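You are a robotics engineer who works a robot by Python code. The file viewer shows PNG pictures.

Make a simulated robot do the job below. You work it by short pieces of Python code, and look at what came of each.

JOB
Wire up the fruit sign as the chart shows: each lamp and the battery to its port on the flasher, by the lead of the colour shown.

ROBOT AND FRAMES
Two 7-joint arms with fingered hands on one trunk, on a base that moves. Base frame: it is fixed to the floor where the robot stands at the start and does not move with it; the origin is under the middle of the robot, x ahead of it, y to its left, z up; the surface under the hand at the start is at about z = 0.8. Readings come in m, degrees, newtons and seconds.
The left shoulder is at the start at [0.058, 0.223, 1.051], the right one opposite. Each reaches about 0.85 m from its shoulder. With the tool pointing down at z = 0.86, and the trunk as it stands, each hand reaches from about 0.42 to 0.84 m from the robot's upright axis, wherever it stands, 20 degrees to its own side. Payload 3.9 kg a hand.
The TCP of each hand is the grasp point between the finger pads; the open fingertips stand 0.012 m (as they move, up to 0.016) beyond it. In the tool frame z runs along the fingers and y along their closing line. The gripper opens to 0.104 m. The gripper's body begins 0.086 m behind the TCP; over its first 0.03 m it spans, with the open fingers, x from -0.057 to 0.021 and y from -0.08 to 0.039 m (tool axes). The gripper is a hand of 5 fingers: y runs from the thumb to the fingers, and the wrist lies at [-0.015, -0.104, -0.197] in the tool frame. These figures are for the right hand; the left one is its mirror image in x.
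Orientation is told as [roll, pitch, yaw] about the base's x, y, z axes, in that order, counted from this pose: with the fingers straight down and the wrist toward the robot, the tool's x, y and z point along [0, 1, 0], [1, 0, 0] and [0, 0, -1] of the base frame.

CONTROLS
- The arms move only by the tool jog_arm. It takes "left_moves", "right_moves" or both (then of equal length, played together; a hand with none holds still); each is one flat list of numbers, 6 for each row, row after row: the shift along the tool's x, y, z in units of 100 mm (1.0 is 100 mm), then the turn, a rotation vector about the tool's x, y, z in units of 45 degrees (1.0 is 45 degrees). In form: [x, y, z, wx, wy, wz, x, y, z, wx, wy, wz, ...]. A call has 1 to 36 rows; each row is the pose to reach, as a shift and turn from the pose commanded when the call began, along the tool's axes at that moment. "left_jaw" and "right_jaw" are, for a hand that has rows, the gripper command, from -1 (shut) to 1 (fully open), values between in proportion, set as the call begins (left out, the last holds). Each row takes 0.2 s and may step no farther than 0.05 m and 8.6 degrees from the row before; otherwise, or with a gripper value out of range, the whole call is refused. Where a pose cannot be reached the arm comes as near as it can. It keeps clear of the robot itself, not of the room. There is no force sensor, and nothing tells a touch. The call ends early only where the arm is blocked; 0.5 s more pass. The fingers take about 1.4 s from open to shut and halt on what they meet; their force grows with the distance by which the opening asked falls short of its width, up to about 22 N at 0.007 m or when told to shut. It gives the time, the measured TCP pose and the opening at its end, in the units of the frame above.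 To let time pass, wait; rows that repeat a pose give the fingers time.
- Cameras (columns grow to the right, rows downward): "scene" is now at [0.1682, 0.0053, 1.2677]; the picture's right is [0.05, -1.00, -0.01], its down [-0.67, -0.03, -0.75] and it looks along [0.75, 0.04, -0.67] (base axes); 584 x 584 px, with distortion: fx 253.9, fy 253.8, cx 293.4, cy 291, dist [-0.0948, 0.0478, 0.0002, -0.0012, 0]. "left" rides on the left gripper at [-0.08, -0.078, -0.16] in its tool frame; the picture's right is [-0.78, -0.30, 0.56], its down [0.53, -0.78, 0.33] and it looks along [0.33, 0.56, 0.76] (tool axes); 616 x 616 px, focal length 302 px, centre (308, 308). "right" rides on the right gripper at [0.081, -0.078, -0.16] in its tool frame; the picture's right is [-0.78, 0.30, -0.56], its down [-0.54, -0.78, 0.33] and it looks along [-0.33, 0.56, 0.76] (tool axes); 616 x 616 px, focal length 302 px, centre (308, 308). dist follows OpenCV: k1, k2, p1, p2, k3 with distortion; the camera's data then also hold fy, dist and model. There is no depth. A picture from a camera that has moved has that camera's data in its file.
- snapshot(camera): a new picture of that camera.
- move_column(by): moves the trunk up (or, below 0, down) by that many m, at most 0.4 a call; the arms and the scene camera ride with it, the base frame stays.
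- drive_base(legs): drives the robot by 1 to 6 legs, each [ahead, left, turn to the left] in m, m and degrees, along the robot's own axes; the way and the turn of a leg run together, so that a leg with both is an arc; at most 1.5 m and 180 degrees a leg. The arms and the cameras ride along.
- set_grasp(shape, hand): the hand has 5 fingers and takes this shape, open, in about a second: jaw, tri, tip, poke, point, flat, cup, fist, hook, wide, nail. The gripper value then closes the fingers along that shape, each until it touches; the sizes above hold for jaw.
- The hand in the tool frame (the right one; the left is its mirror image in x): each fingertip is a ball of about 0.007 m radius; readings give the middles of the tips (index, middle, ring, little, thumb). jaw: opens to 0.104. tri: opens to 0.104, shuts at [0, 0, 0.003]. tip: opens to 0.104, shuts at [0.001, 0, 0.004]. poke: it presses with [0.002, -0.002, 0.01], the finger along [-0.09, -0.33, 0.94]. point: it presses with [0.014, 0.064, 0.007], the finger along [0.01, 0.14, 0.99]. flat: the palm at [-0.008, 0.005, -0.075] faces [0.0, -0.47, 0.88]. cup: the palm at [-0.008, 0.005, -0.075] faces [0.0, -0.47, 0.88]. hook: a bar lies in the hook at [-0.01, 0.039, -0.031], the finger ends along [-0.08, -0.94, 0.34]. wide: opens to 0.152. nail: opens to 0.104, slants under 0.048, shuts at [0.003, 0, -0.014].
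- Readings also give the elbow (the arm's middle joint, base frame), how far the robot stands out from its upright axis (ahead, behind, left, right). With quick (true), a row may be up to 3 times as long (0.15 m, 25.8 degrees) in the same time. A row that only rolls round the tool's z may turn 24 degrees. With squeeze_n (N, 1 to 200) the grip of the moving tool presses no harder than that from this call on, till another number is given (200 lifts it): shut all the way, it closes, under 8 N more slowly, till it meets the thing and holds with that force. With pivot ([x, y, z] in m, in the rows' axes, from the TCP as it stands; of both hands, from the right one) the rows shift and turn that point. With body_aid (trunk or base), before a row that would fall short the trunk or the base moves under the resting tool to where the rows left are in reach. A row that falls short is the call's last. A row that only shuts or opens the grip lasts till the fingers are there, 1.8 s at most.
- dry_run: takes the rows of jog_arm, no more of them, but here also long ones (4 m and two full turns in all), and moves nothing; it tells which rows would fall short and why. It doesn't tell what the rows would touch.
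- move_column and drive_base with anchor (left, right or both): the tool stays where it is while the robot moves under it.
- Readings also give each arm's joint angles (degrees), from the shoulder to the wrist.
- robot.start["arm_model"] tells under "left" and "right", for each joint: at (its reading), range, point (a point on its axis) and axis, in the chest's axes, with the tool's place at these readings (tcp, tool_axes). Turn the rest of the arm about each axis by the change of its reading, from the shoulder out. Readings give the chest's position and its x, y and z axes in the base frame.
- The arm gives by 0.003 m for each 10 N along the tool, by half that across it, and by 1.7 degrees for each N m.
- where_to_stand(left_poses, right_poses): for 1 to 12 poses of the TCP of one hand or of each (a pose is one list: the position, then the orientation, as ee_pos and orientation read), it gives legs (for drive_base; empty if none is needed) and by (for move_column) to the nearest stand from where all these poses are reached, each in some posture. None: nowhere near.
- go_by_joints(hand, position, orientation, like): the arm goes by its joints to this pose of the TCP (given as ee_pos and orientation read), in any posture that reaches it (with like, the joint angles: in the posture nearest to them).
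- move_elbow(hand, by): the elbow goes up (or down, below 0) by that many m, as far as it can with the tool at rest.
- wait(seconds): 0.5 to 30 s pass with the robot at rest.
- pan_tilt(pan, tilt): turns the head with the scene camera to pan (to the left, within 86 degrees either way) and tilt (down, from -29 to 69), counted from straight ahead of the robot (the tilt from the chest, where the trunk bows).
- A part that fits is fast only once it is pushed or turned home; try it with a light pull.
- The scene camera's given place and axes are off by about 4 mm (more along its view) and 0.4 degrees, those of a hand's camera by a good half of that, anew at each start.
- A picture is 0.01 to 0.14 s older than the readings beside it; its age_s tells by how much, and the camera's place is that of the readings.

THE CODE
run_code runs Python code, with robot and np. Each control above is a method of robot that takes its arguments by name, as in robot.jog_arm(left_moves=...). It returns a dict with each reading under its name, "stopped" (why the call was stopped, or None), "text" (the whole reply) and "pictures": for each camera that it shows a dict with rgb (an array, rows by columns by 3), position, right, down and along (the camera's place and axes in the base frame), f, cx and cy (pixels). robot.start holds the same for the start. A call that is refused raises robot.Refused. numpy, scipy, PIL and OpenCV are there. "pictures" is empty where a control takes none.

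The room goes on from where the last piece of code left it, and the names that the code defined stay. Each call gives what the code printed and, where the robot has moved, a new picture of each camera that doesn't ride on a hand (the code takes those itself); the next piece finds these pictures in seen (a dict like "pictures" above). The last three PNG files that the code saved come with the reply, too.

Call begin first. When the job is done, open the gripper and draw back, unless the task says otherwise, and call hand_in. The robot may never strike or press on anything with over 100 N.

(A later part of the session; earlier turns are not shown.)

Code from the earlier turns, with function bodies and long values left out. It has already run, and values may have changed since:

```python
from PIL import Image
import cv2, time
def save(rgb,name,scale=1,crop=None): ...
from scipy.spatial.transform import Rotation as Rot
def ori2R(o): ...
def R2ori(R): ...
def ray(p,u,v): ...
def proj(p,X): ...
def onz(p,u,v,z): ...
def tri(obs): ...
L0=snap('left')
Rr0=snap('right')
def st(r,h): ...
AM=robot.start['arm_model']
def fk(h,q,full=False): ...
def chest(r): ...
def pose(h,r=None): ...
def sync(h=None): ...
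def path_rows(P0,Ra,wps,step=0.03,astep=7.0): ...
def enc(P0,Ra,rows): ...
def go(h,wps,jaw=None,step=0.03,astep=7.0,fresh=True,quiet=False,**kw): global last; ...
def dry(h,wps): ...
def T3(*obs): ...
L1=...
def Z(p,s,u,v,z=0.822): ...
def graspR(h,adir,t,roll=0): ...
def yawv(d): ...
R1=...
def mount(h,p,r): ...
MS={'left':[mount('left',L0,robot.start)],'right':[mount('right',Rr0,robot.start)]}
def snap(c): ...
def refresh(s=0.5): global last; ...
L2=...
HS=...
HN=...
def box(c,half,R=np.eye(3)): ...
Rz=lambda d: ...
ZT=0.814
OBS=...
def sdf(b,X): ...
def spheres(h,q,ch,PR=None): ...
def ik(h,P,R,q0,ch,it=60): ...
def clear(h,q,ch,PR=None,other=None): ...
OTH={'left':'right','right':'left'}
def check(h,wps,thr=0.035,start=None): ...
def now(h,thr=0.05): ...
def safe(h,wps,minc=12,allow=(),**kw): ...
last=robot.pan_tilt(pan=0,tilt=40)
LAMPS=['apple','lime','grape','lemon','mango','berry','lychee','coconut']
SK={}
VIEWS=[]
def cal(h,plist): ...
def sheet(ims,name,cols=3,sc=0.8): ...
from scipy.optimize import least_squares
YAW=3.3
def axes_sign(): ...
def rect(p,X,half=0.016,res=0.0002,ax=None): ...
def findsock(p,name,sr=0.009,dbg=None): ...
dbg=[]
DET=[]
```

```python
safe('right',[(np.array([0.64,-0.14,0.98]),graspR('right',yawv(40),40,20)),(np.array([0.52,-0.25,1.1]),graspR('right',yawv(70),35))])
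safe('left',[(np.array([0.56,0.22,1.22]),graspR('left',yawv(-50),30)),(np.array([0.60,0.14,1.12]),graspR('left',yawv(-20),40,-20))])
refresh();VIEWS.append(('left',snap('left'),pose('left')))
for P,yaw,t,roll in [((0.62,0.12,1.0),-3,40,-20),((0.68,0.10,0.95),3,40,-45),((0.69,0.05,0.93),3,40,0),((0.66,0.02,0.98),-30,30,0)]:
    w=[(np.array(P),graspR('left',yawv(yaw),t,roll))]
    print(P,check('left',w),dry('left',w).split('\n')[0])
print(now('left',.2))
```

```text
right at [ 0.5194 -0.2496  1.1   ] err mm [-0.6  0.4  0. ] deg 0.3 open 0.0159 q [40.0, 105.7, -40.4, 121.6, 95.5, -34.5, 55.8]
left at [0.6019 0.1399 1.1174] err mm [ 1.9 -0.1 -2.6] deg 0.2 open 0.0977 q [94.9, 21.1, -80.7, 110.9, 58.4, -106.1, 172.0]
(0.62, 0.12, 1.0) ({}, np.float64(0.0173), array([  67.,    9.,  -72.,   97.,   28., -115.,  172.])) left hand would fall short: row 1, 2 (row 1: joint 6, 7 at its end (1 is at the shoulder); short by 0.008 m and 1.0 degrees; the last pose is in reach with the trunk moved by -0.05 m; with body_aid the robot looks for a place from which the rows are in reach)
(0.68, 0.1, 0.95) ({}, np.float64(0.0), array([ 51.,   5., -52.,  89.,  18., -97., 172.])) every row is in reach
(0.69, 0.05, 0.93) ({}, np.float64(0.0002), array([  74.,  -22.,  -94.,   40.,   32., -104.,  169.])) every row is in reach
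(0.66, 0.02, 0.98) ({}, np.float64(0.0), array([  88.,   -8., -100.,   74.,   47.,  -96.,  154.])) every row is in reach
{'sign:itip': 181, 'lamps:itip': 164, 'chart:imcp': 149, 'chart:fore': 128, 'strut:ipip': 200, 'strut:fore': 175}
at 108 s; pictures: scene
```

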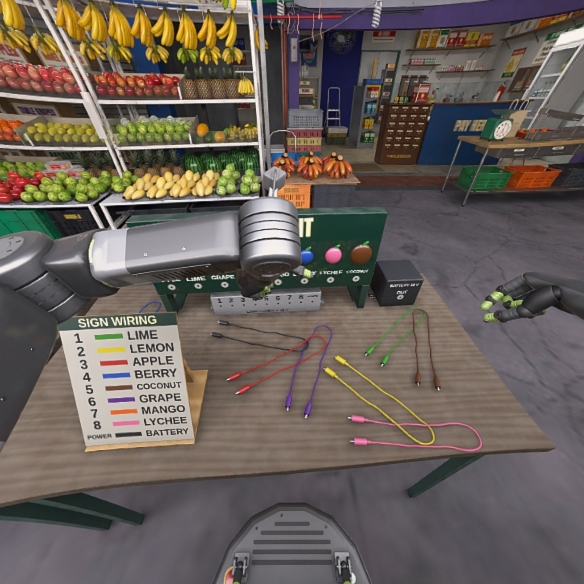

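```python
go('left',[pose('left')],jaw=-0.68)
def calsafe(h,plist,minc=45):
    for P,yaw,t,roll in plist:
        w=[(np.array(P),graspR(h,yawv(yaw),t,roll))]
        if safe(h,w,minc=minc):
            refresh();VIEWS.append((h,snap(h),pose(h)));print('   now',now(h,.08))
calsafe('left',[((0.66,0.05,1.02),-30,30,0),((0.66,0.12,0.98),-55,15,0),((0.68,0.20,1.02),-80,5,0),((0.66,0.14,1.08),-50,25,0),((0.55,0.2,1.2),-70,25,0)],30)
VIEWS.append(('left',L1,None));VIEWS.append(('left',L2,None));VIEWS.append(('right',R1,None));VIEWS.append(('left',L0,None));VIEWS.append(('right',Rr0,None))
MOUNT={'left':np.zeros(6),'right':np.zeros(6)}
def adj(p,d):
    C=np.c_[p['right'],p['down'],p['along']];U,_,Vt=np.linalg.svd(C);C=U@Vt
    C2=C@Rot.from_rotvec(d[3:]).as_matrix();q=dict(p);q['position']=p['position']+C@d[:3]
    q['right'],q['down'],q['along']=C2.T;return q
def detect(p,sr=0.009,dbg=None):
    d={}
    for n in SK:
        c=findsock(p,n,sr,dbg)
        if c is not None: d[n]=c
    return d
NAMES=list(SK)
def model(x):
    # lamps: x,y,z,yaw,pitch ; ports x,y,z,pitch ; batt xyz
    r=np.array([np.sin(x[3]),-np.cos(x[3]),0]);o={}
    for i,n in enumerate(LAMPS): o[n]=x[0:3]+r*x[4]*(i-3.5)
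    for i in range(9): o['p%d'%(i+1)]=x[5:8]+r*x[8]*(i-4)
    o['batt']=x[9:12];return o
X0=np.r_[0.797,0.202,0.945,np.radians(3.3),0.08,0.796,0.2035,0.854,0.0378,SK['batt']]
VA=[np.zeros(6) for v in VIEWS]
def BA(sp=0.0007,sa=0.0015):
    global X0,VA,YAW,SOL
    def res(x):
        M=model(x);o=[]
        for k,(h,p,_) in enumerate(VIEWS):
            m=x[12:18] if h=='left' else x[18:24];d=x[24+6*k:30+6*k]
            q=adj(adj(p,m),d)
            if DET[k]: o+=list(((proj(q,np.array([M[n] for n in DET[k]]))-np.array(list(DET[k].values())))/0.25).ravel())
            o+=list(d[:3]/sp)+list(d[3:]/sa)
        for m in (x[12:18],x[18:24]): o+=list(m[:3]/0.0025)+list(m[3:]/0.005)
        return np.array(o)
    x=np.r_[X0,MOUNT['left'],MOUNT['right'],np.ravel(VA)]
    SOL=s=least_squares(res,x,loss='soft_l1',x_scale=0.001);x=s.x
    X0=x[:12];MOUNT['left']=x[12:18];MOUNT['right']=x[18:24];VA=list(x[24:].reshape(-1,6));SK.update(model(x));YAW=np.degrees(x[3])
    print('model',X0,'yaw',YAW,'\nmount',MOUNT,'rms',np.sqrt(np.mean(s.fun**2)))
for it in range(3):
    DET=[detect(adj(adj(p,MOUNT[h]),VA[k]),0.009 if it<2 else 0.005) for k,(h,p,_) in enumerate(VIEWS)]
    BA()
print([len(d) for d in DET])
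for k,v in enumerate(VA):
    h,p,_=VIEWS[k];q=adj(adj(p,MOUNT[h]),v)
    e=np.array([proj(q,SK[n])-c for n,c in DET[k].items()]) if DET[k] else np.zeros((1,2))
    print(h,np.round(v[:3]*1000,2),np.round(np.degrees(v[3:]),2),'res',np.round(np.abs(e).max(),2),np.round(e.std(),2))
print(np.sqrt(np.diag(np.linalg.inv(SOL.jac.T@SOL.jac)))[:24]*1000)
```

```text
left at [0.602  0.1397 1.1174] err mm [0. 0. 0.] deg 0.0 open 0.0152 q [94.9, 21.1, -80.7, 110.8, 58.5, -106.1, 172.0]
left at [0.659  0.0498 1.0219] err mm [-1.  -0.2  1.9] deg 0.2 open 0.0136 q [92.2, -1.6, -96.4, 81.7, 48.6, -99.3, 151.9]
   now {}
left at [0.6615 0.1225 0.9811] err mm [1.5 2.5 1.1] deg 0.5 open 0.0136 q [92.0, 14.0, -99.5, 90.9, 50.9, -84.6, 122.3]
   now {'lamps:ipip': 75}
left at [0.6794 0.1982 1.0194] err mm [-0.6 -1.8 -0.6] deg 0.3 open 0.0136 q [98.6, 27.5, -100.6, 93.1, 60.2, -70.6, 84.8]
   now {'sign:ipip': 63, 'sign:palm': 76, 'lamps:ipip': 44, 'lamps:palm': 59}
left at [0.6604 0.138  1.0805] err mm [ 0.4 -2.   0.5] deg 0.3 open 0.0136 q [100.8, 20.6, -94.3, 99.1, 55.5, -87.6, 128.5]
   now {}
left at [0.5518 0.201  1.199 ] err mm [ 1.8  1.  -1. ] deg 0.2 open 0.0136 q [112.0, 42.0, -81.8, 121.2, 73.7, -86.2, 108.7]
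   now {}
model [ 0.8074  0.204   0.9366  0.0697  0.0817  0.8073  0.204   0.8472  0.0378  0.8396 -0.2531  0.847 ] yaw 3.9935396423203207 
mount {'left': array([-0.0001,  0.0001,  0.0072,  0.0018, -0.0044,  0.0042]), 'right': array([ 0.0015,  0.0001, -0.0002,  0.0054, -0.0001,  0.0005])} rms 2.59383442121349
model [ 0.8076  0.204   0.9361  0.0698  0.0819  0.8075  0.204   0.8465  0.0379  0.8399 -0.2542  0.8462] yaw 3.999626260317835 
mount {'left': array([-0.    ,  0.0002,  0.0064,  0.0014, -0.0042,  0.0044]), 'right': array([ 0.002 ,  0.0009, -0.0004,  0.0054, -0.0001,  0.0004])} rms 2.995682775798416
model [ 0.8079  0.2038  0.9353  0.0701  0.082   0.8079  0.2039  0.8455  0.038   0.8405 -0.2551  0.8452] yaw 4.013849726027325 
mount {'left': array([ 0.0004,  0.0006,  0.0067,  0.0016, -0.0044,  0.0042]), 'right': array([ 0.0022,  0.0015,  0.0001,  0.0057, -0.0001,  0.0002])} rms 1.827503372144781
[13, 6, 14, 15, 13, 8, 5, 18, 17, 14, 10, 11, 13, 1, 8, 16, 15, 15]
right [ 0.98  0.58 -0.07] [-0.04  0.09 -0.02] res 0.09 0.04
right [-0.5   0.35  0.37] [-0.03 -0.05  0.05] res 0.13 0.06
right [ 0.19 -0.32 -0.4 ] [ 0.04  0.   -0.01] res 0.07 0.03
right [ 0.23  0.34 -0.13] [-0.04 -0.02  0.03] res 0.1 0.04
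right [-0.31 -1.98  0.03] [-0.01 -0.02 -0.01] res 0.18 0.09
right [ 0.58 -3.07  0.33] [-0.08 -0.   -0.04] res 0.22 0.09
right [-1.95  6.88  5.67] [2.21 0.01 0.42] res 5.77 2.05
left [ 0.73 -0.12  0.84] [0.04 0.07 0.02] res 0.16 0.06
left [ 0.15 -0.3  -0.59] [ 0.08 -0.02  0.03] res 0.08 0.04
left [-0.14 -0.67 -0.06] [ 0.02 -0.01 -0.07] res 0.09 0.03
left [-0.08  0.16  0.65] [-0.04 -0.04  0.01] res 0.07 0.04
left [-0.63  0.38 -0.84] [-0.02 -0.08  0.  ] res 0.15 0.06
left [-0.47  0.2   0.91] [-0.03 -0.05 -0.05] res 0.16 0.07
left [ 0.25 -0.16 -0.23] [ 0.02  0.05 -0.01] res 0.04 0.03
left [ 0.09  0.23 -0.28] [-0.03  0.08 -0.  ] res 0.62 0.31
right [-0.18 -0.14 -0.75] [ 0.06 -0.01 -0.11] res 0.08 0.03
left [0.13 0.18 0.15] [-0.01 -0.01  0.1 ] res 0.07 0.03
right [ 0.25  0.11 -0.32] [ 0.02  0.03 -0.  ] res 0.1 0.04
[0.7201 0.5858 1.178  1.3582 0.1284 0.7389 0.5917 1.2486 0.063  1.0783 0.973  1.3439 0.7252 0.6601 1.1144 1.147  1.0503 1.3087 0.6156 0.7273 1.1494
 1.0425 0.9558 1.2346]
at 124 s; pictures: scene
```

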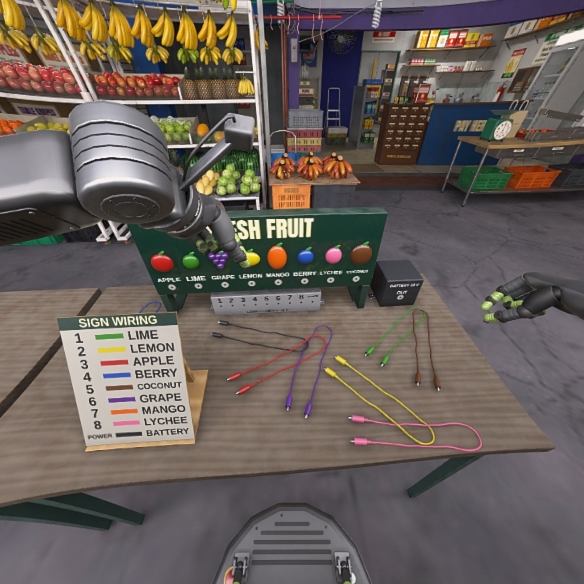

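```python
VA[6]=np.zeros(6);DET[6]={}
BA()
for it in range(2):
    DET=[detect(adj(adj(p,MOUNT[h]),VA[k]),0.006) for k,(h,p,_) in enumerate(VIEWS)]
    BA(0.0006,0.001)
print([len(d) for d in DET])
for k,v in enumerate(VA):
    h,p,_=VIEWS[k];q=adj(adj(p,MOUNT[h]),v)
    e=np.array([proj(q,SK[n])-c for n,c in DET[k].items()]) if DET[k] else np.zeros((1,2))
    print(h,np.round(v[:3]*1000,2),np.round(np.degrees(v[3:]),2),'res',np.round(np.abs(e).max(),2),np.round(e.std(),2))
print(np.sqrt(np.diag(np.linalg.inv(SOL.jac.T@SOL.jac)))[:24]*1000)
print(X0*1000)
```

```text
model [ 0.8075  0.204   0.9366  0.0699  0.0818  0.8075  0.2041  0.8468  0.0379  0.8396 -0.2539  0.8468] yaw 4.006752038688936 
mount {'left': array([-0.0001,  0.0001,  0.0061,  0.0013, -0.0044,  0.0045]), 'right': array([ 0.0021,  0.0003, -0.001 ,  0.0045, -0.    , -0.0001])} rms 0.4158836250496567
model [ 0.8076  0.2041  0.9362  0.07    0.0819  0.8076  0.2041  0.8464  0.0379  0.8396 -0.2539  0.8465] yaw 4.01156682253771 
mount {'left': array([ 0.0001,  0.0002,  0.0063,  0.0013, -0.0046,  0.0045]), 'right': array([ 0.0021,  0.0005, -0.0007,  0.0048, -0.0001, -0.0001])} rms 0.46257875812006816
model [ 0.8076  0.204   0.9362  0.07    0.0819  0.8076  0.2041  0.8464  0.0379  0.8396 -0.2539  0.8465] yaw 4.011545770503815 
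mount {'left': array([ 0.0001,  0.0002,  0.0063,  0.0013, -0.0046,  0.0045]), 'right': array([ 0.0021,  0.0005, -0.0007,  0.0048, -0.0001, -0.0001])} rms 0.46280404584488455
[13, 6, 14, 15, 13, 8, 14, 18, 17, 14, 10, 11, 13, 1, 8, 16, 15, 15]
right [0.68 0.84 0.3 ] [-0.04  0.07 -0.01] res 0.09 0.03
right [-0.73  0.6   0.33] [-0.02 -0.03  0.03] res 0.25 0.09
right [ 0.34 -0.15 -0.4 ] [ 0.02 -0.01  0.  ] res 0.07 0.04
right [-0.03  0.77 -0.06] [-0.04 -0.01  0.04] res 0.11 0.04
right [-0.37 -0.57  0.2 ] [ 0.02 -0.   -0.  ] res 0.15 0.07
right [ 0.63 -1.96  0.31] [-0.03  0.02 -0.01] res 0.22 0.1
right [-0.41  0.06 -0.06] [ 0.02 -0.02  0.01] res 0.1 0.05
left [ 1.27 -0.27  0.76] [0.04 0.04 0.02] res 0.15 0.05
left [ 0.09 -0.56 -0.53] [ 0.08 -0.01  0.02] res 0.09 0.04
left [-0.33 -0.72 -0.09] [ 0.01 -0.01 -0.07] res 0.09 0.04
left [-0.24  0.4   0.59] [-0.03 -0.03  0.01] res 0.07 0.04
left [-0.81  0.37 -0.75] [-0.02 -0.06 -0.  ] res 0.19 0.06
left [-0.43  0.18  1.  ] [-0.02 -0.04 -0.04] res 0.16 0.07
left [ 0.4  -0.12 -0.34] [ 0.01  0.04 -0.  ] res 0.07 0.05
left [ 0.28  0.23 -0.16] [-0.02  0.09 -0.  ] res 0.6 0.31
right [-0.34 -0.36 -0.57] [ 0.05 -0.03 -0.1 ] res 0.09 0.05
left [0.14 0.23 0.13] [-0.01 -0.01  0.08] res 0.09 0.04
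right [ 0.44  0.03 -0.2 ] [0.02 0.03 0.01] res 0.11 0.04
[0.6191 0.4591 0.9039 1.0858 0.091  0.6275 0.4646 0.9282 0.0457 0.8753 0.6015 1.0209 0.5965 0.5895 1.0285 0.9566 0.8822 1.0504 0.4825 0.4267 1.0015
 0.6776 0.7457 0.9888]
[ 807.5517  204.0496  936.1937   70.0147   81.8619  807.5771  204.1301  846.3566   37.9431  839.5785 -253.8583  846.504 ]
at 124 s; pictures: none, as the robot has not moved
```

```python
def model(x):
    r=np.array([np.sin(x[3]),-np.cos(x[3]),0]);o={}
    for i,n in enumerate(LAMPS): o[n]=x[0:3]+r*0.082*(i-3.5)
    for i in range(9): o['p%d'%(i+1)]=x[0:3]-[0,0,0.09]+r*0.038*(i-4)
    o['batt']=x[9:12];return o
BA(0.0006,0.001)
CV=[adj(adj(p,MOUNT[h]),VA[k]) for k,(h,p,_) in enumerate(VIEWS)]
def top(p,x0,x1,y0,y1,z,res=0.001):
    xs=np.arange(x1,x0,-res);ys=np.arange(y1,y0,-res);Y,X=np.meshgrid(ys,xs)
    W=np.c_[X.ravel(),Y.ravel(),np.full(X.size,z)];uv=proj(p,W).astype(np.float32)
    uv[(W-p['position'])@p['along']<0.02]=-10;uv=uv.reshape(X.shape+(2,))
    return cv2.remap(p['rgb'],uv[...,0],uv[...,1],cv2.INTER_CUBIC)
def hp(i):
    g=i.astype(float).mean(2);return cv2.GaussianBlur(g,(0,0),1)-cv2.GaussianBlur(g,(0,0),8)
ims=[]
for a,b,reg in ((1,2,(0.60,0.66,0.0,0.04)),(0,3,(0.76,0.79,0.08,0.25)),(1,4,(0.72,0.80,-0.08,0.0)),(0,15,(0.5,0.6,0.03,0.09)),(15,16,(0.40,0.46,0.14,0.28)),(15,17,(0.42,0.52,0.0,0.06)),(14,15,(0.44,0.54,0.0,0.06))):
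    zs=np.arange(0.79,0.82,0.0005);sc=[]
    for z in zs:
        A=hp(top(CV[a],*reg,z));B=hp(top(CV[b],*reg,z));sc.append(np.corrcoef(A.ravel(),B.ravel())[0,1])
    print(a,b,zs[np.nanargmax(sc)],np.nanmax(sc))
sheet([top(CV[k],0.52,0.68,-0.08,0.08,0.807,0.00033) for k in (0,1,2,4,6,8)],'sheet.png',3,1)
print(SK)
```

```text
model [ 0.8079  0.2044  0.936   0.0703  0.0841  0.8066  0.2027  0.8486  0.0366  0.8401 -0.2543  0.8462] yaw 4.026164974669711 
mount {'left': array([-0.0002,  0.    ,  0.0061,  0.0011, -0.0045,  0.0043]), 'right': array([ 0.002 ,  0.0005, -0.0009,  0.0049,  0.0001, -0.0003])} rms 0.47246309078480725
1 2 0.7944999999999995 0.5695869826368387
0 3 0.8074999999999981 0.9424394536763326
1 4 0.8029999999999986 0.8483908515457681
0 15 0.8034999999999985 0.8112535306628325
15 16 0.8014999999999988 0.17823121510263484
15 17 0.8004999999999989 0.9764392443344695
14 15 0.8049999999999984 0.2571080487606732
{'apple': array([0.7878, 0.4907, 0.936 ]), 'lime': array([0.7935, 0.4089, 0.936 ]), 'grape': array([0.7993, 0.3271, 0.936 ]), 'lemon': array([0.805 , 0.2453, 0.936 ]), 'mango': array([0.8108, 0.1635, 0.936 ]), 'berry': array([0.8165, 0.0817, 0.936 ]), 'lychee': array([ 0.8223, -0.0001,  0.936 ]), 'coconut': array([ 0.8281, -0.0819,  0.936 ]), 'p1': array([0.7972, 0.356 , 0.846 ]), 'p2': array([0.7999, 0.3181, 0.846 ]), 'p3': array([0.8026, 0.2802, 0.846 ]), 'p4': array([0.8052, 0.2423, 0.846 ]), 'p5': array([0.8079, 0.2044, 0.846 ]), 'p6': array([0.8106, 0.1665, 0.846 ]), 'p7': array([0.8132, 0.1286, 0.846 ]), 'p8': array([0.8159, 0.0907, 0.846 ]), 'p9': array([0.8186, 0.0528, 0.846 ]), 'batt': array([ 0.8401, -0.2543,  0.8462])}
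at 124 s; pictures: sheet.png
```

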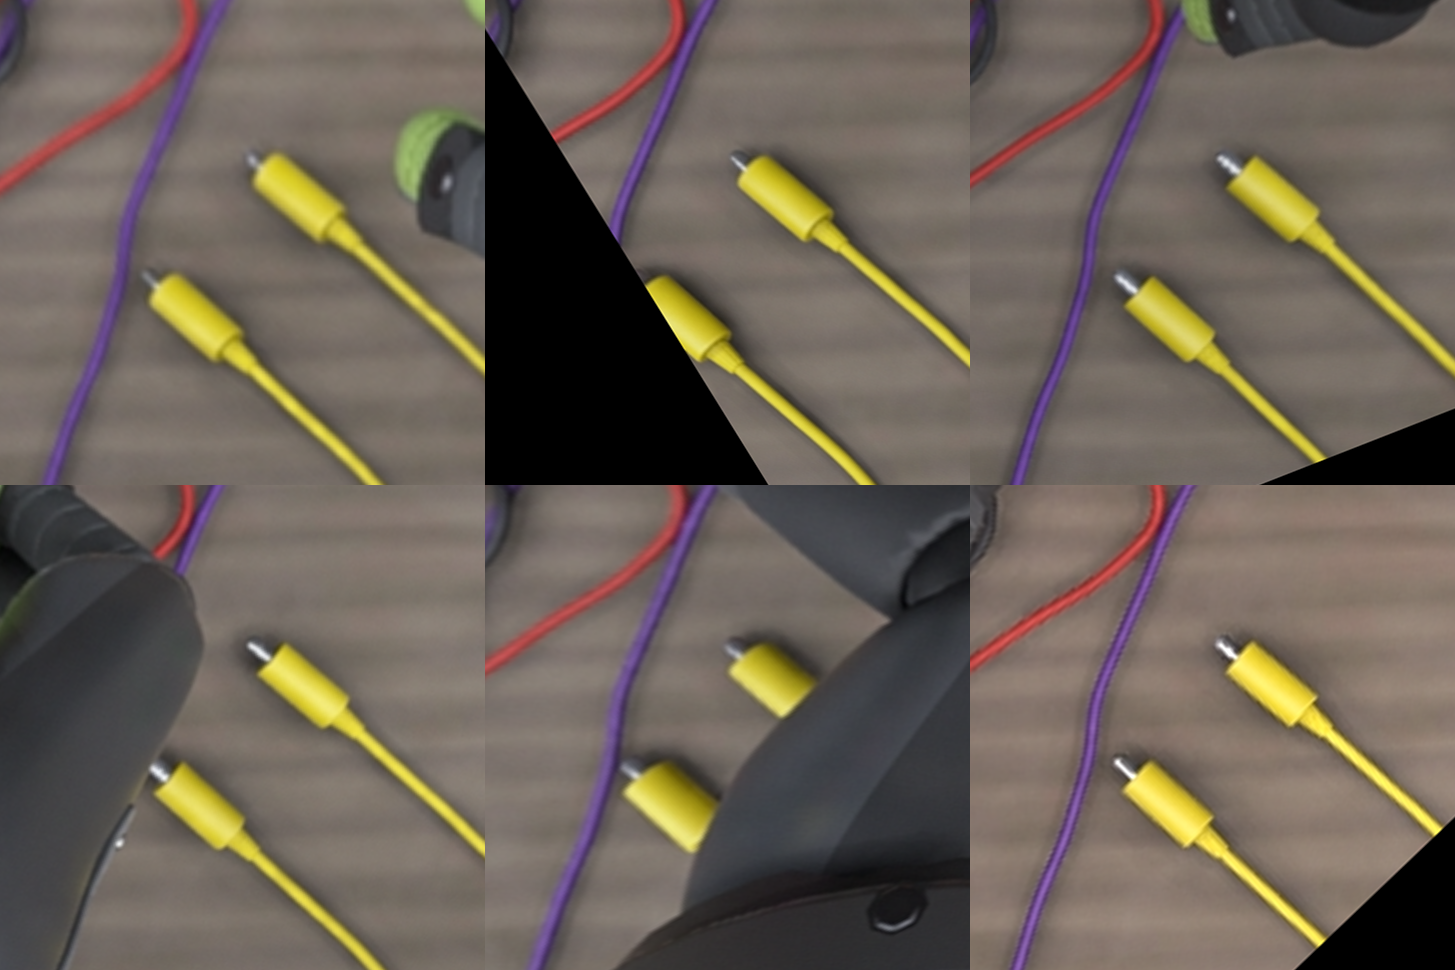

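```python
ZT=0.801
OBS={'table':box([0.68,0.5,ZT-0.02],[0.33,0.98,0.02],Rz(4)),
 'sign':box([0.828,0.206,1.04],[0.02,0.345,0.13],Rz(4)),
 'lamps':box([0.808,0.2044,1.03],[0.02,0.32,0.045],Rz(4)),
 'flasher':box([0.848,0.207,0.845],[0.04,0.18,0.045],Rz(4)),
 'legL':box([0.805,0.515,0.86],[0.02,0.015,0.06],Rz(4)),'legR':box([0.85,-0.105,0.86],[0.02,0.015,0.06],Rz(4)),
 'batt':box([0.885,-0.251,0.86],[0.045,0.065,0.06],Rz(4)),
 'chart':box([0.475,0.462,0.94],[0.006,0.125,0.16],Rz(4)@Rot.from_euler('y',31.5,degrees=True).as_matrix()),
 'strut':box([0.545,0.467,0.91],[0.017,0.10,0.11],Rz(4)),
 'cbase':box([0.485,0.465,0.806],[0.105,0.125,0.006],Rz(4))}
DIM=dict(R=0.007,L=0.028,r=0.0022,l=0.010,sr=0.0033,sl=0.010)
def unit(v): v=np.array(v,float);return v/np.linalg.norm(v)
def contour(p,c,a,D=None):
    """c: centre of the body's front face, a: axis toward the pin. gives 3D pts, 3D outward dirs, weights"""
    D=D or DIM;o=p['position'];v=o-c;e1=v-a*(v@a);d=np.linalg.norm(e1);e1=e1/d;e2=np.cross(a,e1)
    X=[];N=[];W=[]
    def side(R0,R1,s0,s1,n,w):
        for sg in (1,-1):
            for f in np.linspace(0,1,n):
                R=R0+(R1-R0)*f;th=np.arccos(min(R/d,1));nn=e1*np.cos(th)+sg*e2*np.sin(th)
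                X.append(c+a*(s0+(s1-s0)*f)+nn*R);N.append(nn);W.append(w)
    side(D['R'],D['R'],-0.002,-D['L']+0.002,14,1)
    side(D['r'],D['r'],0.004,D['l']-0.002,4,.4)
    side(D['sr']-.0002,D['sr']-.0007,-D['L']-0.004,-D['L']-D['sl']+0.002,3,.3)
    for s,sg in ((0,1),(-D['L'],-1)):
        face=sg*((o-c-a*s)@a)>0
        for th in np.radians([-65,-55,-45,-35,35,45,55,65]):
            nn=(-1 if face else 1)*e1*np.cos(th)+e2*np.sin(th);tg=np.cross(a,nn)
            x=c+a*s+nn*(D['R']-.0003);m=unit(np.cross(tg,x-o))
            if m@a*sg<0: m=-m
            X.append(x);N.append(m);W.append(.8)
    ct=c+a*(D['l']-D['r']);vv=unit(o-ct);ap=unit(a-vv*(a@vv))
    for th in np.radians([-30,0,30]):
        m=ap*np.cos(th)+np.cross(vv,ap)*np.sin(th);X.append(ct+m*D['r']);N.append(m);W.append(.4)
    return np.array(X),np.array(N),np.array(W)
def samp(img,uv):
    uv=uv.astype(np.float32);return cv2.remap(img,uv[...,0],uv[...,1],cv2.INTER_CUBIC,borderMode=cv2.BORDER_REPLICATE)
def feat(p):
    if '_f' not in p:
        f=cv2.GaussianBlur(p['rgb'].astype(np.float32),(0,0),0.5);m=f.mean(2,keepdims=True)
        p['_f']=np.concatenate([m*1.0,(f-m)*1.6],2).astype(np.float32)
    return p['_f']
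def edges(p,c,a,D,sr,occ=None):
    X,N,W=contour(p,c,a,D);u=proj(p,X);n=proj(p,X+N*1e-4)-u;n/=np.linalg.norm(n,axis=1)[:,None]
    ts=np.arange(-sr-.75,sr+.76,0.25);F=samp(feat(p),u[:,None]+n[:,None]*ts[None,:,None])
    G=np.linalg.norm(F[:,4:]-F[:,:-4],axis=2);tt=ts[2:-2]
    i=(G*np.exp(-.5*(tt/(sr*1.0))**2)).argmax(1);off=np.zeros(len(u));ok=np.zeros(len(u))
    for k in range(len(u)):
        j=i[k]
        while 0<j<len(tt)-1 and (G[k,j+1]>G[k,j] or G[k,j-1]>G[k,j]): j+=1 if G[k,j+1]>G[k,j-1] else -1
        if 0<j<len(tt)-1:
            y0,y1,y2=G[k,j-1:j+2];off[k]=tt[j]+.25*.5*(y0-y2)/(y0-2*y1+y2-1e-9);ok[k]=min(1,y1/25)*(y1>7)
    ok*=(u.min(1)>3)&(u.max(1)<p['rgb'].shape[0]-4)
    if occ is not None:
        o=p['position'];dd=X-o;L=np.linalg.norm(dd,axis=1);dd=dd/L[:,None]
        for C,r in zip(*occ):
            s=dd@(C-o);ok*=~((np.linalg.norm(o+dd*s[:,None]-C,axis=1)<r)&(s<L+0.002))
    return u+n*off[:,None],n,W*ok
def fitplug(ps,c,a,z=None,dims=False,occ=None,prior=None,srs=(4,3,2.5,2,1.5,1.5),ret=False):
    D=dict(DIM);c=np.array(c,float);a=unit(a);keys=list(D) if dims else []
    for sr in srs:
        E=[edges(p,c,a,D,sr,occ) for p in ps]
        b1=unit(np.cross([0,0,1.],a));b2=np.cross(a,b1)
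        def un(x):
            D2=dict(D)
            for i,k in enumerate(keys): D2[k]=D[k]+x[5+i]*1e-3
            return c+x[:3]*1e-3,unit(a+b1*x[3]*.03+b2*x[4]*.03),D2
        def res(x):
            c2,a2,D2=un(x);o=[]
            for p,(e,n,w) in zip(ps,E): o+=list(((proj(p,contour(p,c2,a2,D2)[0])-e)*n).sum(1)*w/0.35)
            if z is not None: o+=[(c2[2]-z)/2e-5,a2[2]/0.002]
            if prior is not None: o+=list(prior(c2,a2))
            return np.r_[o,x*0.05]
        s=least_squares(res,np.zeros(5+len(keys)),loss='cauchy' if sr<3 else 'soft_l1',f_scale=1.0,max_nfev=15)
        c,a,D=un(s.x)
    info=[]
    for p,(e,n,w) in zip(ps,E):
        r=((proj(p,contour(p,c,a,D)[0])-e)*n).sum(1);info.append((int((w>.1).sum()),int(((np.abs(r)<.5)&(w>.1)).sum())))
    return (c,a,D,info)
def overlay(p,c,a,half=42,sc=5,extra=(),D=None,ctr=None):
    u0=np.round(proj(p,c-a*0.008 if ctr is None else ctr)).astype(int)-half
    M=np.array([[sc,0,(.5-u0[0])*sc-.5],[0,sc,(.5-u0[1])*sc-.5]],float)
    im=cv2.warpAffine(p['rgb'],M,(2*half*sc,2*half*sc),flags=cv2.INTER_CUBIC)
    T=lambda X:tuple(np.round((M@np.r_[proj(p,X),1])*16).astype(int))
    for x in contour(p,c,a,D)[0]: cv2.circle(im,T(x),18,(0,255,255),-1,cv2.LINE_AA,4)
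    for X,col in extra: cv2.circle(im,T(X),30,col,-1,cv2.LINE_AA,4)
    return im
ps=[CV[k] for k in (0,1,2,4,8)]
for c0 in ([0.626,-0.005,0.807],[0.586,0.029,0.807]):
    c,a,D,info=fitplug(ps if c0[0]>.6 else [CV[k] for k in (0,2,4,8)],c0,yawv(45),dims=True);print(c,a,{k:round(v*1000,2) for k,v in D.items()},info)
    if c0[0]>.6: sheet([overlay(p,c,a,D=D) for p in ps],'sheet.png',3,1)
```

```text
[ 0.6234 -0.0089  0.8077] [ 0.6497  0.76   -0.0166] {'R': np.float64(6.78), 'L': np.float64(27.88), 'r': np.float64(-0.01), 'l': np.float64(8.16), 'sr': np.float64(7.41), 'sl': np.float64(-8.2)} [(58, 47), (58, 47), (59, 50), (56, 45), (59, 57)]
[0.584  0.025  0.8079] [ 0.6616  0.7476 -0.0588] {'R': np.float64(6.81), 'L': np.float64(27.73), 'r': np.float64(1.37), 'l': np.float64(18.35), 'sr': np.float64(3.16), 'sl': np.float64(16.29)} [(59, 43), (56, 54), (51, 39), (58, 51)]
at 124 s; pictures: sheet.png
```

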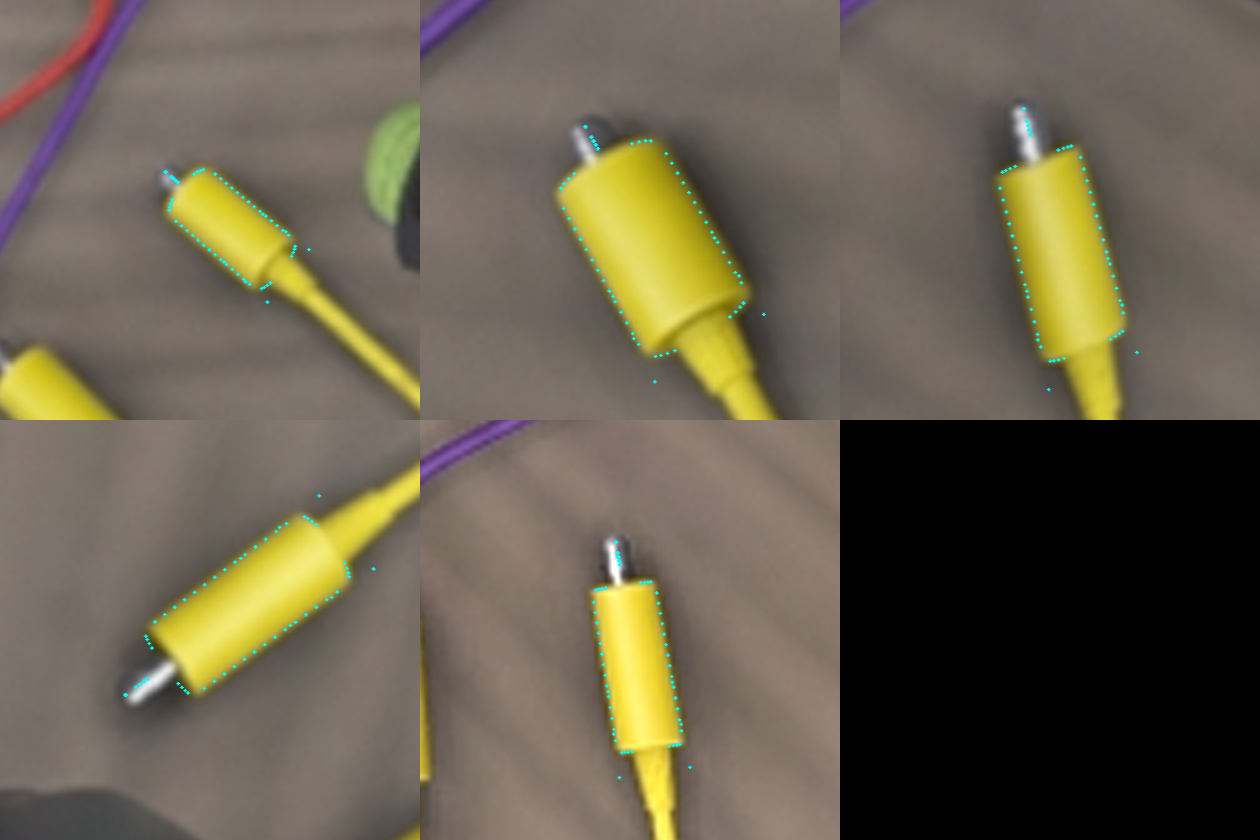

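```python
DIM=dict(R=0.0068,L=0.0279,r=0.0025,l=0.010,sr=0.0036,sl=0.011)
_c0=contour
def contour(p,c,a,D=None):
    X,N,W=_c0(p,c,a,D);W=np.where(W==.4,0,W);return X,N,W
NOM={}
for h in ('left','right'):
    L=[(R.T@(p['position']-P),R.T@np.c_[p['right'],p['down'],p['along']]) for hh,p,PR in VIEWS if hh==h and PR is not None for P,R in [PR]]+MS[h]
    NOM[h]=(np.mean([l[0] for l in L],0),Rot.from_matrix([l[1] for l in L]).mean().as_matrix());print(h,NOM[h],len(L))
def camC(p): return np.c_[p['right'],p['down'],p['along']]
def truemount(h):
    t,C=NOM[h];return t+C@MOUNT[h][:3],C@Rot.from_rotvec(MOUNT[h][3:]).as_matrix()
def toolof(h,q):
    t,C=truemount(h);R=camC(q)@C.T;return q['position']-R@t,R
def camof(h,P,R):
    t,C=truemount(h);C=R@C
    return dict(position=P+R@t,right=C[:,0],down=C[:,1],along=C[:,2],f=301.8,cx=308.,cy=308.)
MOUNT['scene']=np.zeros(6)
def loc(h,p=None,skip=(),verbose=True):
    """picture with its camera placed by the sockets"""
    p=p or snap(h);q0=adj(p,MOUNT[h]);d=np.zeros(6);sp,sa=(0.0007,0.001) if h!='scene' else (0.003,0.005)
    for sr in (0.008,0.004):
        det={n:c for n,c in detect(adj(q0,d),sr).items() if n not in skip and n not in USED}
        if not det: break
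        X=np.array([SK[n] for n in det]);U=np.array(list(det.values()))
        s=least_squares(lambda d:np.r_[((proj(adj(q0,d),X)-U)/0.12).ravel(),d[:3]/sp,d[3:]/sa],d,loss='soft_l1',x_scale=.001);d=s.x
        e=np.linalg.norm(np.atleast_2d(proj(adj(q0,d),X))-U,axis=1);good=e<0.6
        if (~good).any() and good.any():
            X,U=X[good],U[good]
            d=least_squares(lambda d:np.r_[((proj(adj(q0,d),X)-U)/0.12).ravel(),d[:3]/sp,d[3:]/sa],d,x_scale=.001).x
    q=adj(q0,d);q['n']=int(good.sum()) if det else 0;q['d']=d
    if verbose: print('  loc',h,q['n'],'of',len(det),np.round(d[:3]*1000,1),np.round(np.degrees(d[3:]),2))
    return q
USED=set()
ZP=0.8078
T=np.zeros((620,1300,3),np.uint8)
def drawtop(p,reg=(0.33,0.88,-0.40,0.56),res=0.0008,z=ZP,plugs={}):
    im=top(p,*reg,z,res)
    for x in np.arange(np.ceil(reg[0]*20)/20,reg[1],0.05):
        v=int((reg[1]-x)/res);cv2.line(im,(0,v),(12,v),(255,255,255),1);cv2.putText(im,'%.2f'%x,(14,v+4),0,.42,(255,255,255),1)
    for y in np.arange(np.ceil(reg[2]*20)/20,reg[3],0.05):
        u=int((reg[3]-y)/res);cv2.line(im,(u,0),(u,12),(255,255,255),1);cv2.putText(im,'%.2f'%y,(u-16,26),0,.42,(255,255,255),1)
        for x in np.arange(np.ceil(reg[0]*20)/20,reg[1],0.05): cv2.circle(im,(u,int((reg[1]-x)/res)),1,(255,255,255),-1)
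    for n,(c,a) in plugs.items():
        f=lambda X:(int((reg[3]-X[1])/res),int((reg[1]-X[0])/res))
        cv2.line(im,f(c),f(c-a*.028),(0,255,255),1);cv2.circle(im,f(c),2,(0,255,255),-1)
    return im
Sx=loc('scene');MOUNT['scene']=Sx['d'].copy()
Image.fromarray(drawtop(Sx)).save('top.png')
Image.fromarray(drawtop(CV[3],(0.6,0.85,0.0,0.45),0.0004)).save('top2.png')
```

```text
left (array([-0.0813, -0.0787, -0.1593]), array([[-0.7763,  0.535 ,  0.3334],
       [-0.2966, -0.7767,  0.5556],
       [ 0.5562,  0.3324,  0.7616]])) 8
right (array([ 0.0816, -0.0779, -0.1594]), array([[-0.7763, -0.5345, -0.3342],
       [ 0.2962, -0.7773,  0.5551],
       [-0.5565,  0.3319,  0.7617]])) 9
  loc scene 18 of 18 [4.1 1.7 5.5] [-0.06 -0.03 -0.04]
at 124 s; pictures: top.png, top2.png
```

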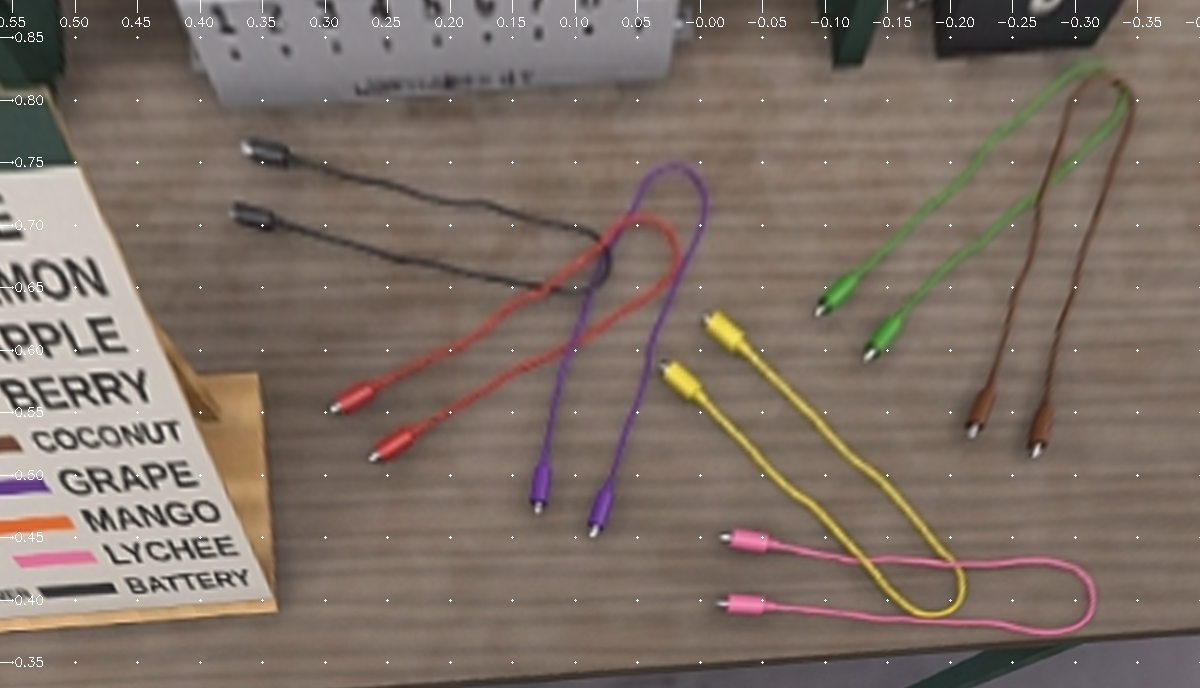

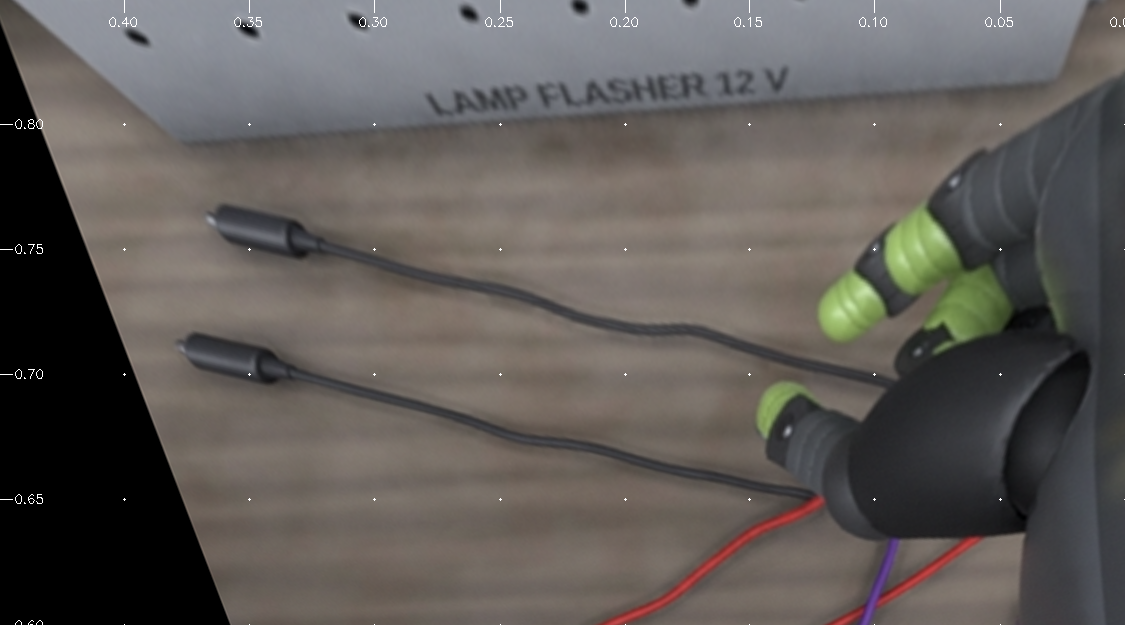

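```python
def chest_at(x,y,hd,z):
    f=(z-1.0566)/(1.2117-1.0566);off=0.0203+f*(-0.0216-0.0203);pit=9.68+f*(1.0-9.68)
    return np.array([x,y,0])+Rz(hd)@np.array([off,0,z]),Rz(hd)@Rot.from_euler('y',pit,degrees=True).as_matrix()
TT=41;G=np.array([0.0005,0,0.0035])
def tcp_for(h,c,a,roll=0,t=None,back=0.0145):
    R=graspR(h,a,t or TT,roll);g=G*([-1,1,1] if h=='left' else 1);return np.array(c)-unit(a)*back-R@g,R
def sols(h,P,R,ch,q0,n=14):
    q,e=ik(h,P,R,q0,ch,150)
    if e>2e-3: return []
    out=[q]
    for sg in (1,-1):
        qq=q.copy();prev=None
        for k in range(n):
            p,r,pts,ax=fk(h,qq,True);J=np.r_[np.cross(ax,p-pts).T,ax.T];v=np.linalg.svd(J)[2][-1]
            if prev is None: v=v*sg
            elif v@prev<0: v=-v
            prev=v;q2,e=ik(h,P,R,qq+v*10,ch)
            if e>1e-3 or np.abs(q2-qq).max()<2: break
            qq=q2;out.append(qq) if sg>0 else out.insert(0,qq)
    return out
def margin(h,q):
    rg=np.array(AM[h]['range'],float);rg[1,0]=5;return np.minimum(q-rg[:,0],rg[:,1]-q).min()
n=yawv(YAW)
for name in ('p9','p1'):
  for roll in (10,45):
    for dy,hd in ((0.1,0),(0.22,0),(0.22,-20),(0.35,0),(0.35,-20),(0.45,-30)):
      for z in (1.2,):
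        S=SK[name];bx=0.15+(0.05 if hd<-10 else 0);ch=chest_at(bx,S[1]+dy,hd,z);P,R=tcp_for('right',S,n,roll)
        L=sols('right',P,R,ch,[55,35,-55,85,20,-85,140])
        if not L: print(name,roll,dy,hd,'none');continue
        q=max(L,key=lambda q:margin('right',q));cl=clear('right',q,ch,(P,R))
        print(name,roll,dy,hd,np.round(q),round(margin('right',q)),{k[0]+':'+v[1]:round(v[0]*1000) for k,v in cl.items() if v[0]<.05 and k[0] in('chart','strut')})
```

```text
p9 10 0.1 0 [ 68.  10. -87.  63.  24. -84. 165.] 5 {}
p9 10 0.22 0 [ 57.  25. -68.  74.  13. -82. 152.] 20 {}
p9 10 0.22 -20 [ 69.   6. -91.  65.  24. -75. 156.] 1 {}
p9 10 0.35 0 [ 51.  37. -57.  74.  14. -71. 140.] 32 {}
p9 10 0.35 -20 [ 72.  19. -93.  65.  29. -62. 151.] 14 {}
p9 10 0.45 -30 [ 72.   6. -88.  36.  37. -44. 128.] 1 {}
p9 45 0.1 0 [ 53.  20. -56.  73.  31. -69. 157.] 15 {}
p9 45 0.22 0 [ 50.  33. -50.  75.  40. -64. 145.] 27 {}
p9 45 0.22 -20 [ 71.  16. -88.  65.  56. -51. 152.] 11 {}
p9 45 0.35 0 [ 56.  46. -60.  66.  60. -52. 132.] 40 {}
p9 45 0.35 -20 [ 73.  25. -89.  55.  74. -44. 129.] 20 {}
p9 45 0.45 -30 none
p1 10 0.1 0 [ 63.  12. -80.  70.  17. -90. 163.] 7 {'chart:fore': -21, 'strut:fore': -28}
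p1 10 0.22 0 [ 51.  26. -62.  80.   8. -86. 149.] 21 {'chart:fore': -43, 'strut:fore': -44}
p1 10 0.22 -20 [ 68.   9. -90.  72.  22. -78. 158.] 4 {'chart:fore': -45, 'strut:fore': -45}
p1 10 0.35 0 [ 45.  38. -49.  80.  11. -75. 138.] 33 {'chart:fore': -48, 'strut:fore': -61}
p1 10 0.35 -20 [ 71.  23. -93.  72.  27. -65. 153.] 18 {'chart:fore': -36, 'strut:fore': -39}
p1 10 0.45 -30 [ 71.  12. -87.  48.  33. -49. 132.] 7 {'chart:fore': -39, 'strut:fore': -41}
p1 45 0.1 0 [ 46.  19. -49.  79.  25. -73. 154.] 14 {'chart:fore': 30, 'strut:wrist': 28}
p1 45 0.22 0 [ 44.  33. -44.  81.  36. -68. 145.] 27 {'chart:fore': 18, 'strut:wrist': 28}
p1 45 0.22 -20 [ 70.  20. -87.  72.  53. -53. 155.] 15 {'chart:fore': 19, 'strut:wrist': 28}
p1 45 0.35 0 [ 46.  46. -45.  73.  52. -58. 131.] 41 {'chart:fore': -6, 'strut:fore': 17}
p1 45 0.35 -20 [ 72.  29. -89.  63.  70. -44. 134.] 24 {'chart:fore': -7, 'strut:fore': 19}
p1 45 0.45 -30 [ 73.   0. -45.   7.  63. -50.  79.] -5 {'chart:fore': -38, 'strut:fore': -21}
at 124 s; pictures: none, as the robot has not moved
```

```python
safe('left',[(np.array([0.52,0.42,1.28]),graspR('left',yawv(-80),30))])
safe('right',[(np.array([0.50,-0.25,1.08]),graspR('right',yawv(130),35)),(np.array([0.42,-0.22,1.05]),graspR('right',yawv(175),45,-20))])
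pb=adj(snap('right'),MOUNT['right']);im=cv2.resize(pb['rgb'],None,fx=1.6,fy=1.6,interpolation=cv2.INTER_CUBIC)
for z in (0.8,1.0,1.2):
  for x in (0.15,0.2,0.25,0.3):
    u=(proj(pb,np.array([x,0.12,z]))*1.6).astype(int);cv2.circle(im,tuple(u),3,(255,0,0),-1);cv2.putText(im,'%.2f,%.1f'%(x,z),tuple(u),0,.4,(255,255,0),1)
Image.fromarray(im).save('right.png');print(last['stands out'])
```

```text
left at [0.5213 0.4201 1.2811] err mm [1.3 0.1 1.1] deg 0.4 open 0.0136 q [112.1, 76.3, -68.4, 109.7, 99.4, -82.4, 58.2]
right at [ 0.4212 -0.2193  1.0509] err mm [1.2 0.7 0.9] deg 0.2 open 0.0159 q [49.3, 63.4, -43.2, 78.0, 142.1, -115.0, -49.7]
[0.5, 0.349, 0.606, 0.58]
at 131 s; pictures: scene, right.png
```

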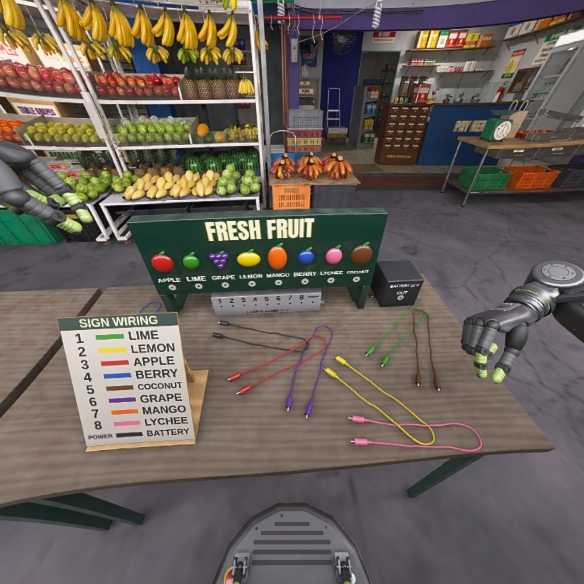

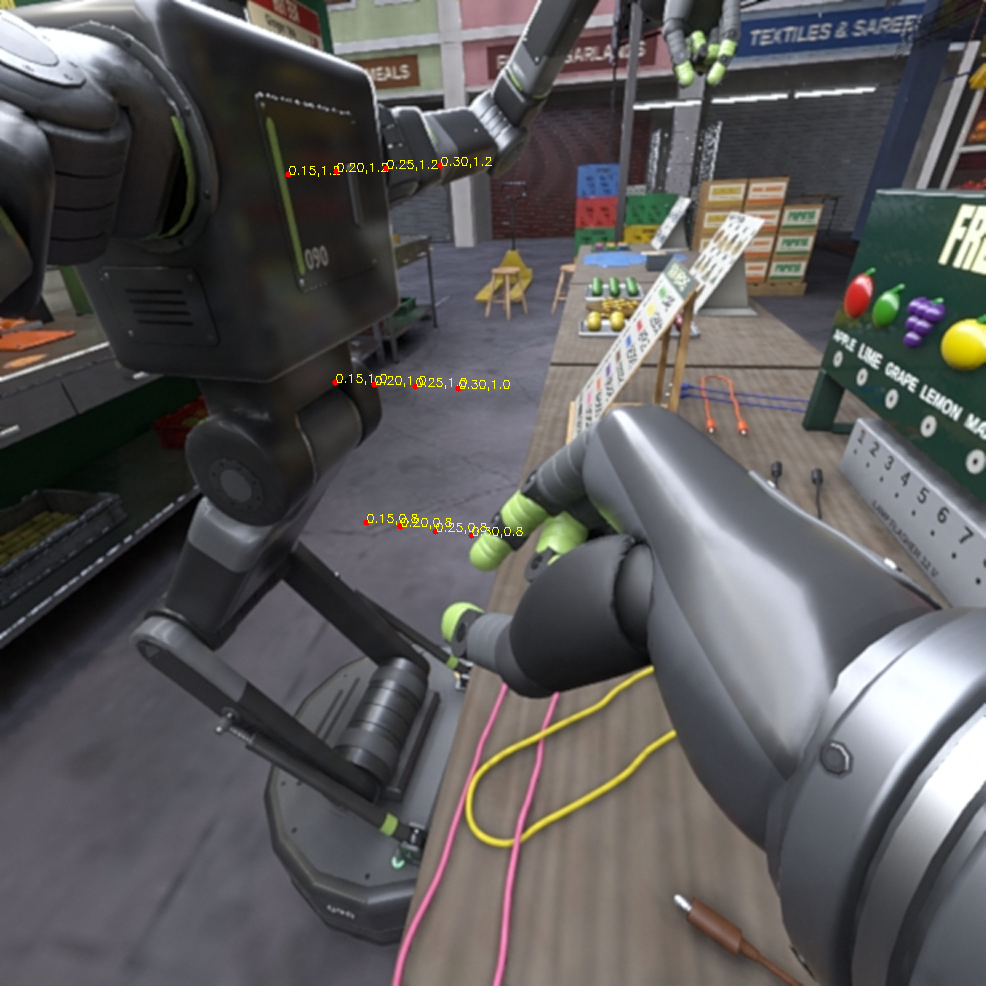

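```python
safe('right',[(np.array([0.50,-0.22,1.08]),graspR('right',yawv(130),35)),(np.array([0.54,-0.12,1.05]),graspR('right',yawv(80),41))],jaw=-0.4)
def drive_to(x,y,hd=0):
    global last
    bx,by,bh=last['robot x, y, heading'];d=Rz(-bh)@np.array([x-bx,y-by,0])
    legs=[[float(d[0]),float(d[1]),0]] if np.linalg.norm(d)>0.005 else []
    if abs(hd-bh)>1.5: legs.append([0,0,float(hd-bh)])
    if legs: last=robot.drive_base(legs=legs)
    print('base',last['robot x, y, heading'],last['stopped'],now('left'),now('right'));sync()
drive_to(0.17,0.30)
c,a,D,info=fitplug([CV[3],CV[4],CV[10],CV[11]],[0.709,0.370,ZP],yawv(77),z=ZP);print(c,a,info)
K2=(c,a)
P,R=tcp_for('right',c,a)
w=[(P+[0,-0.06,0.12],R),(P+[0,0,0.04],R)]
print(check('right',w,0.06))
if safe('right',w):
    print(now('right',.06))
    q=loc('right');c,a,D,info=fitplug([q],c,a,z=ZP);print(c,a,info)
    sheet([cv2.resize(q['rgb'],(840,840)),overlay(q,c,a,60,7)],'sheet.png',2,1)
```

```text
right at [ 0.5398 -0.1218  1.0471] err mm [-0.2 -1.8 -2.9] deg 0.1 open 0.0303 q [44.2, 83.3, -46.5, 126.5, 71.6, -38.8, 71.6]
base [0.1708, 0.301, 0.1] None {} {}
[0.7095 0.3704 0.8078] [ 0.2195  0.9756 -0.0004] [(48, 47), (49, 48), (2, 0), (0, 0)]
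({'table:itip': 38, 'sign:ipip': 45, 'lamps:iprox': 36, 'lamps:palm': 51, 'flasher:ipip': 43, 'chart:cam': 25, 'strut:cam': 32}, np.float64(0.0), array([ 41.,  19., -63.,  89.,  13., -49.,  95.]))
  clearance {'chart:cam': 25, 'strut:cam': 32}
right at [0.7044 0.3553 0.8508] err mm [-1.4  1.7  0.7] deg 0.2 open 0.0303 q [41.0, 19.1, -62.4, 90.6, 13.1, -49.8, 94.8]
{'table:itip': 39, 'sign:iprox': 54, 'flasher:ipip': 44, 'chart:camwire': 25, 'strut:cam': 31}
  loc right 9 of 9 [-0.5  0.1  0.2] [-0.03 -0.07  0.05]
[0.7096 0.37   0.8078] [0.2307 0.973  0.    ] [(21, 17)]
at 141 s; pictures: scene, sheet.png
```

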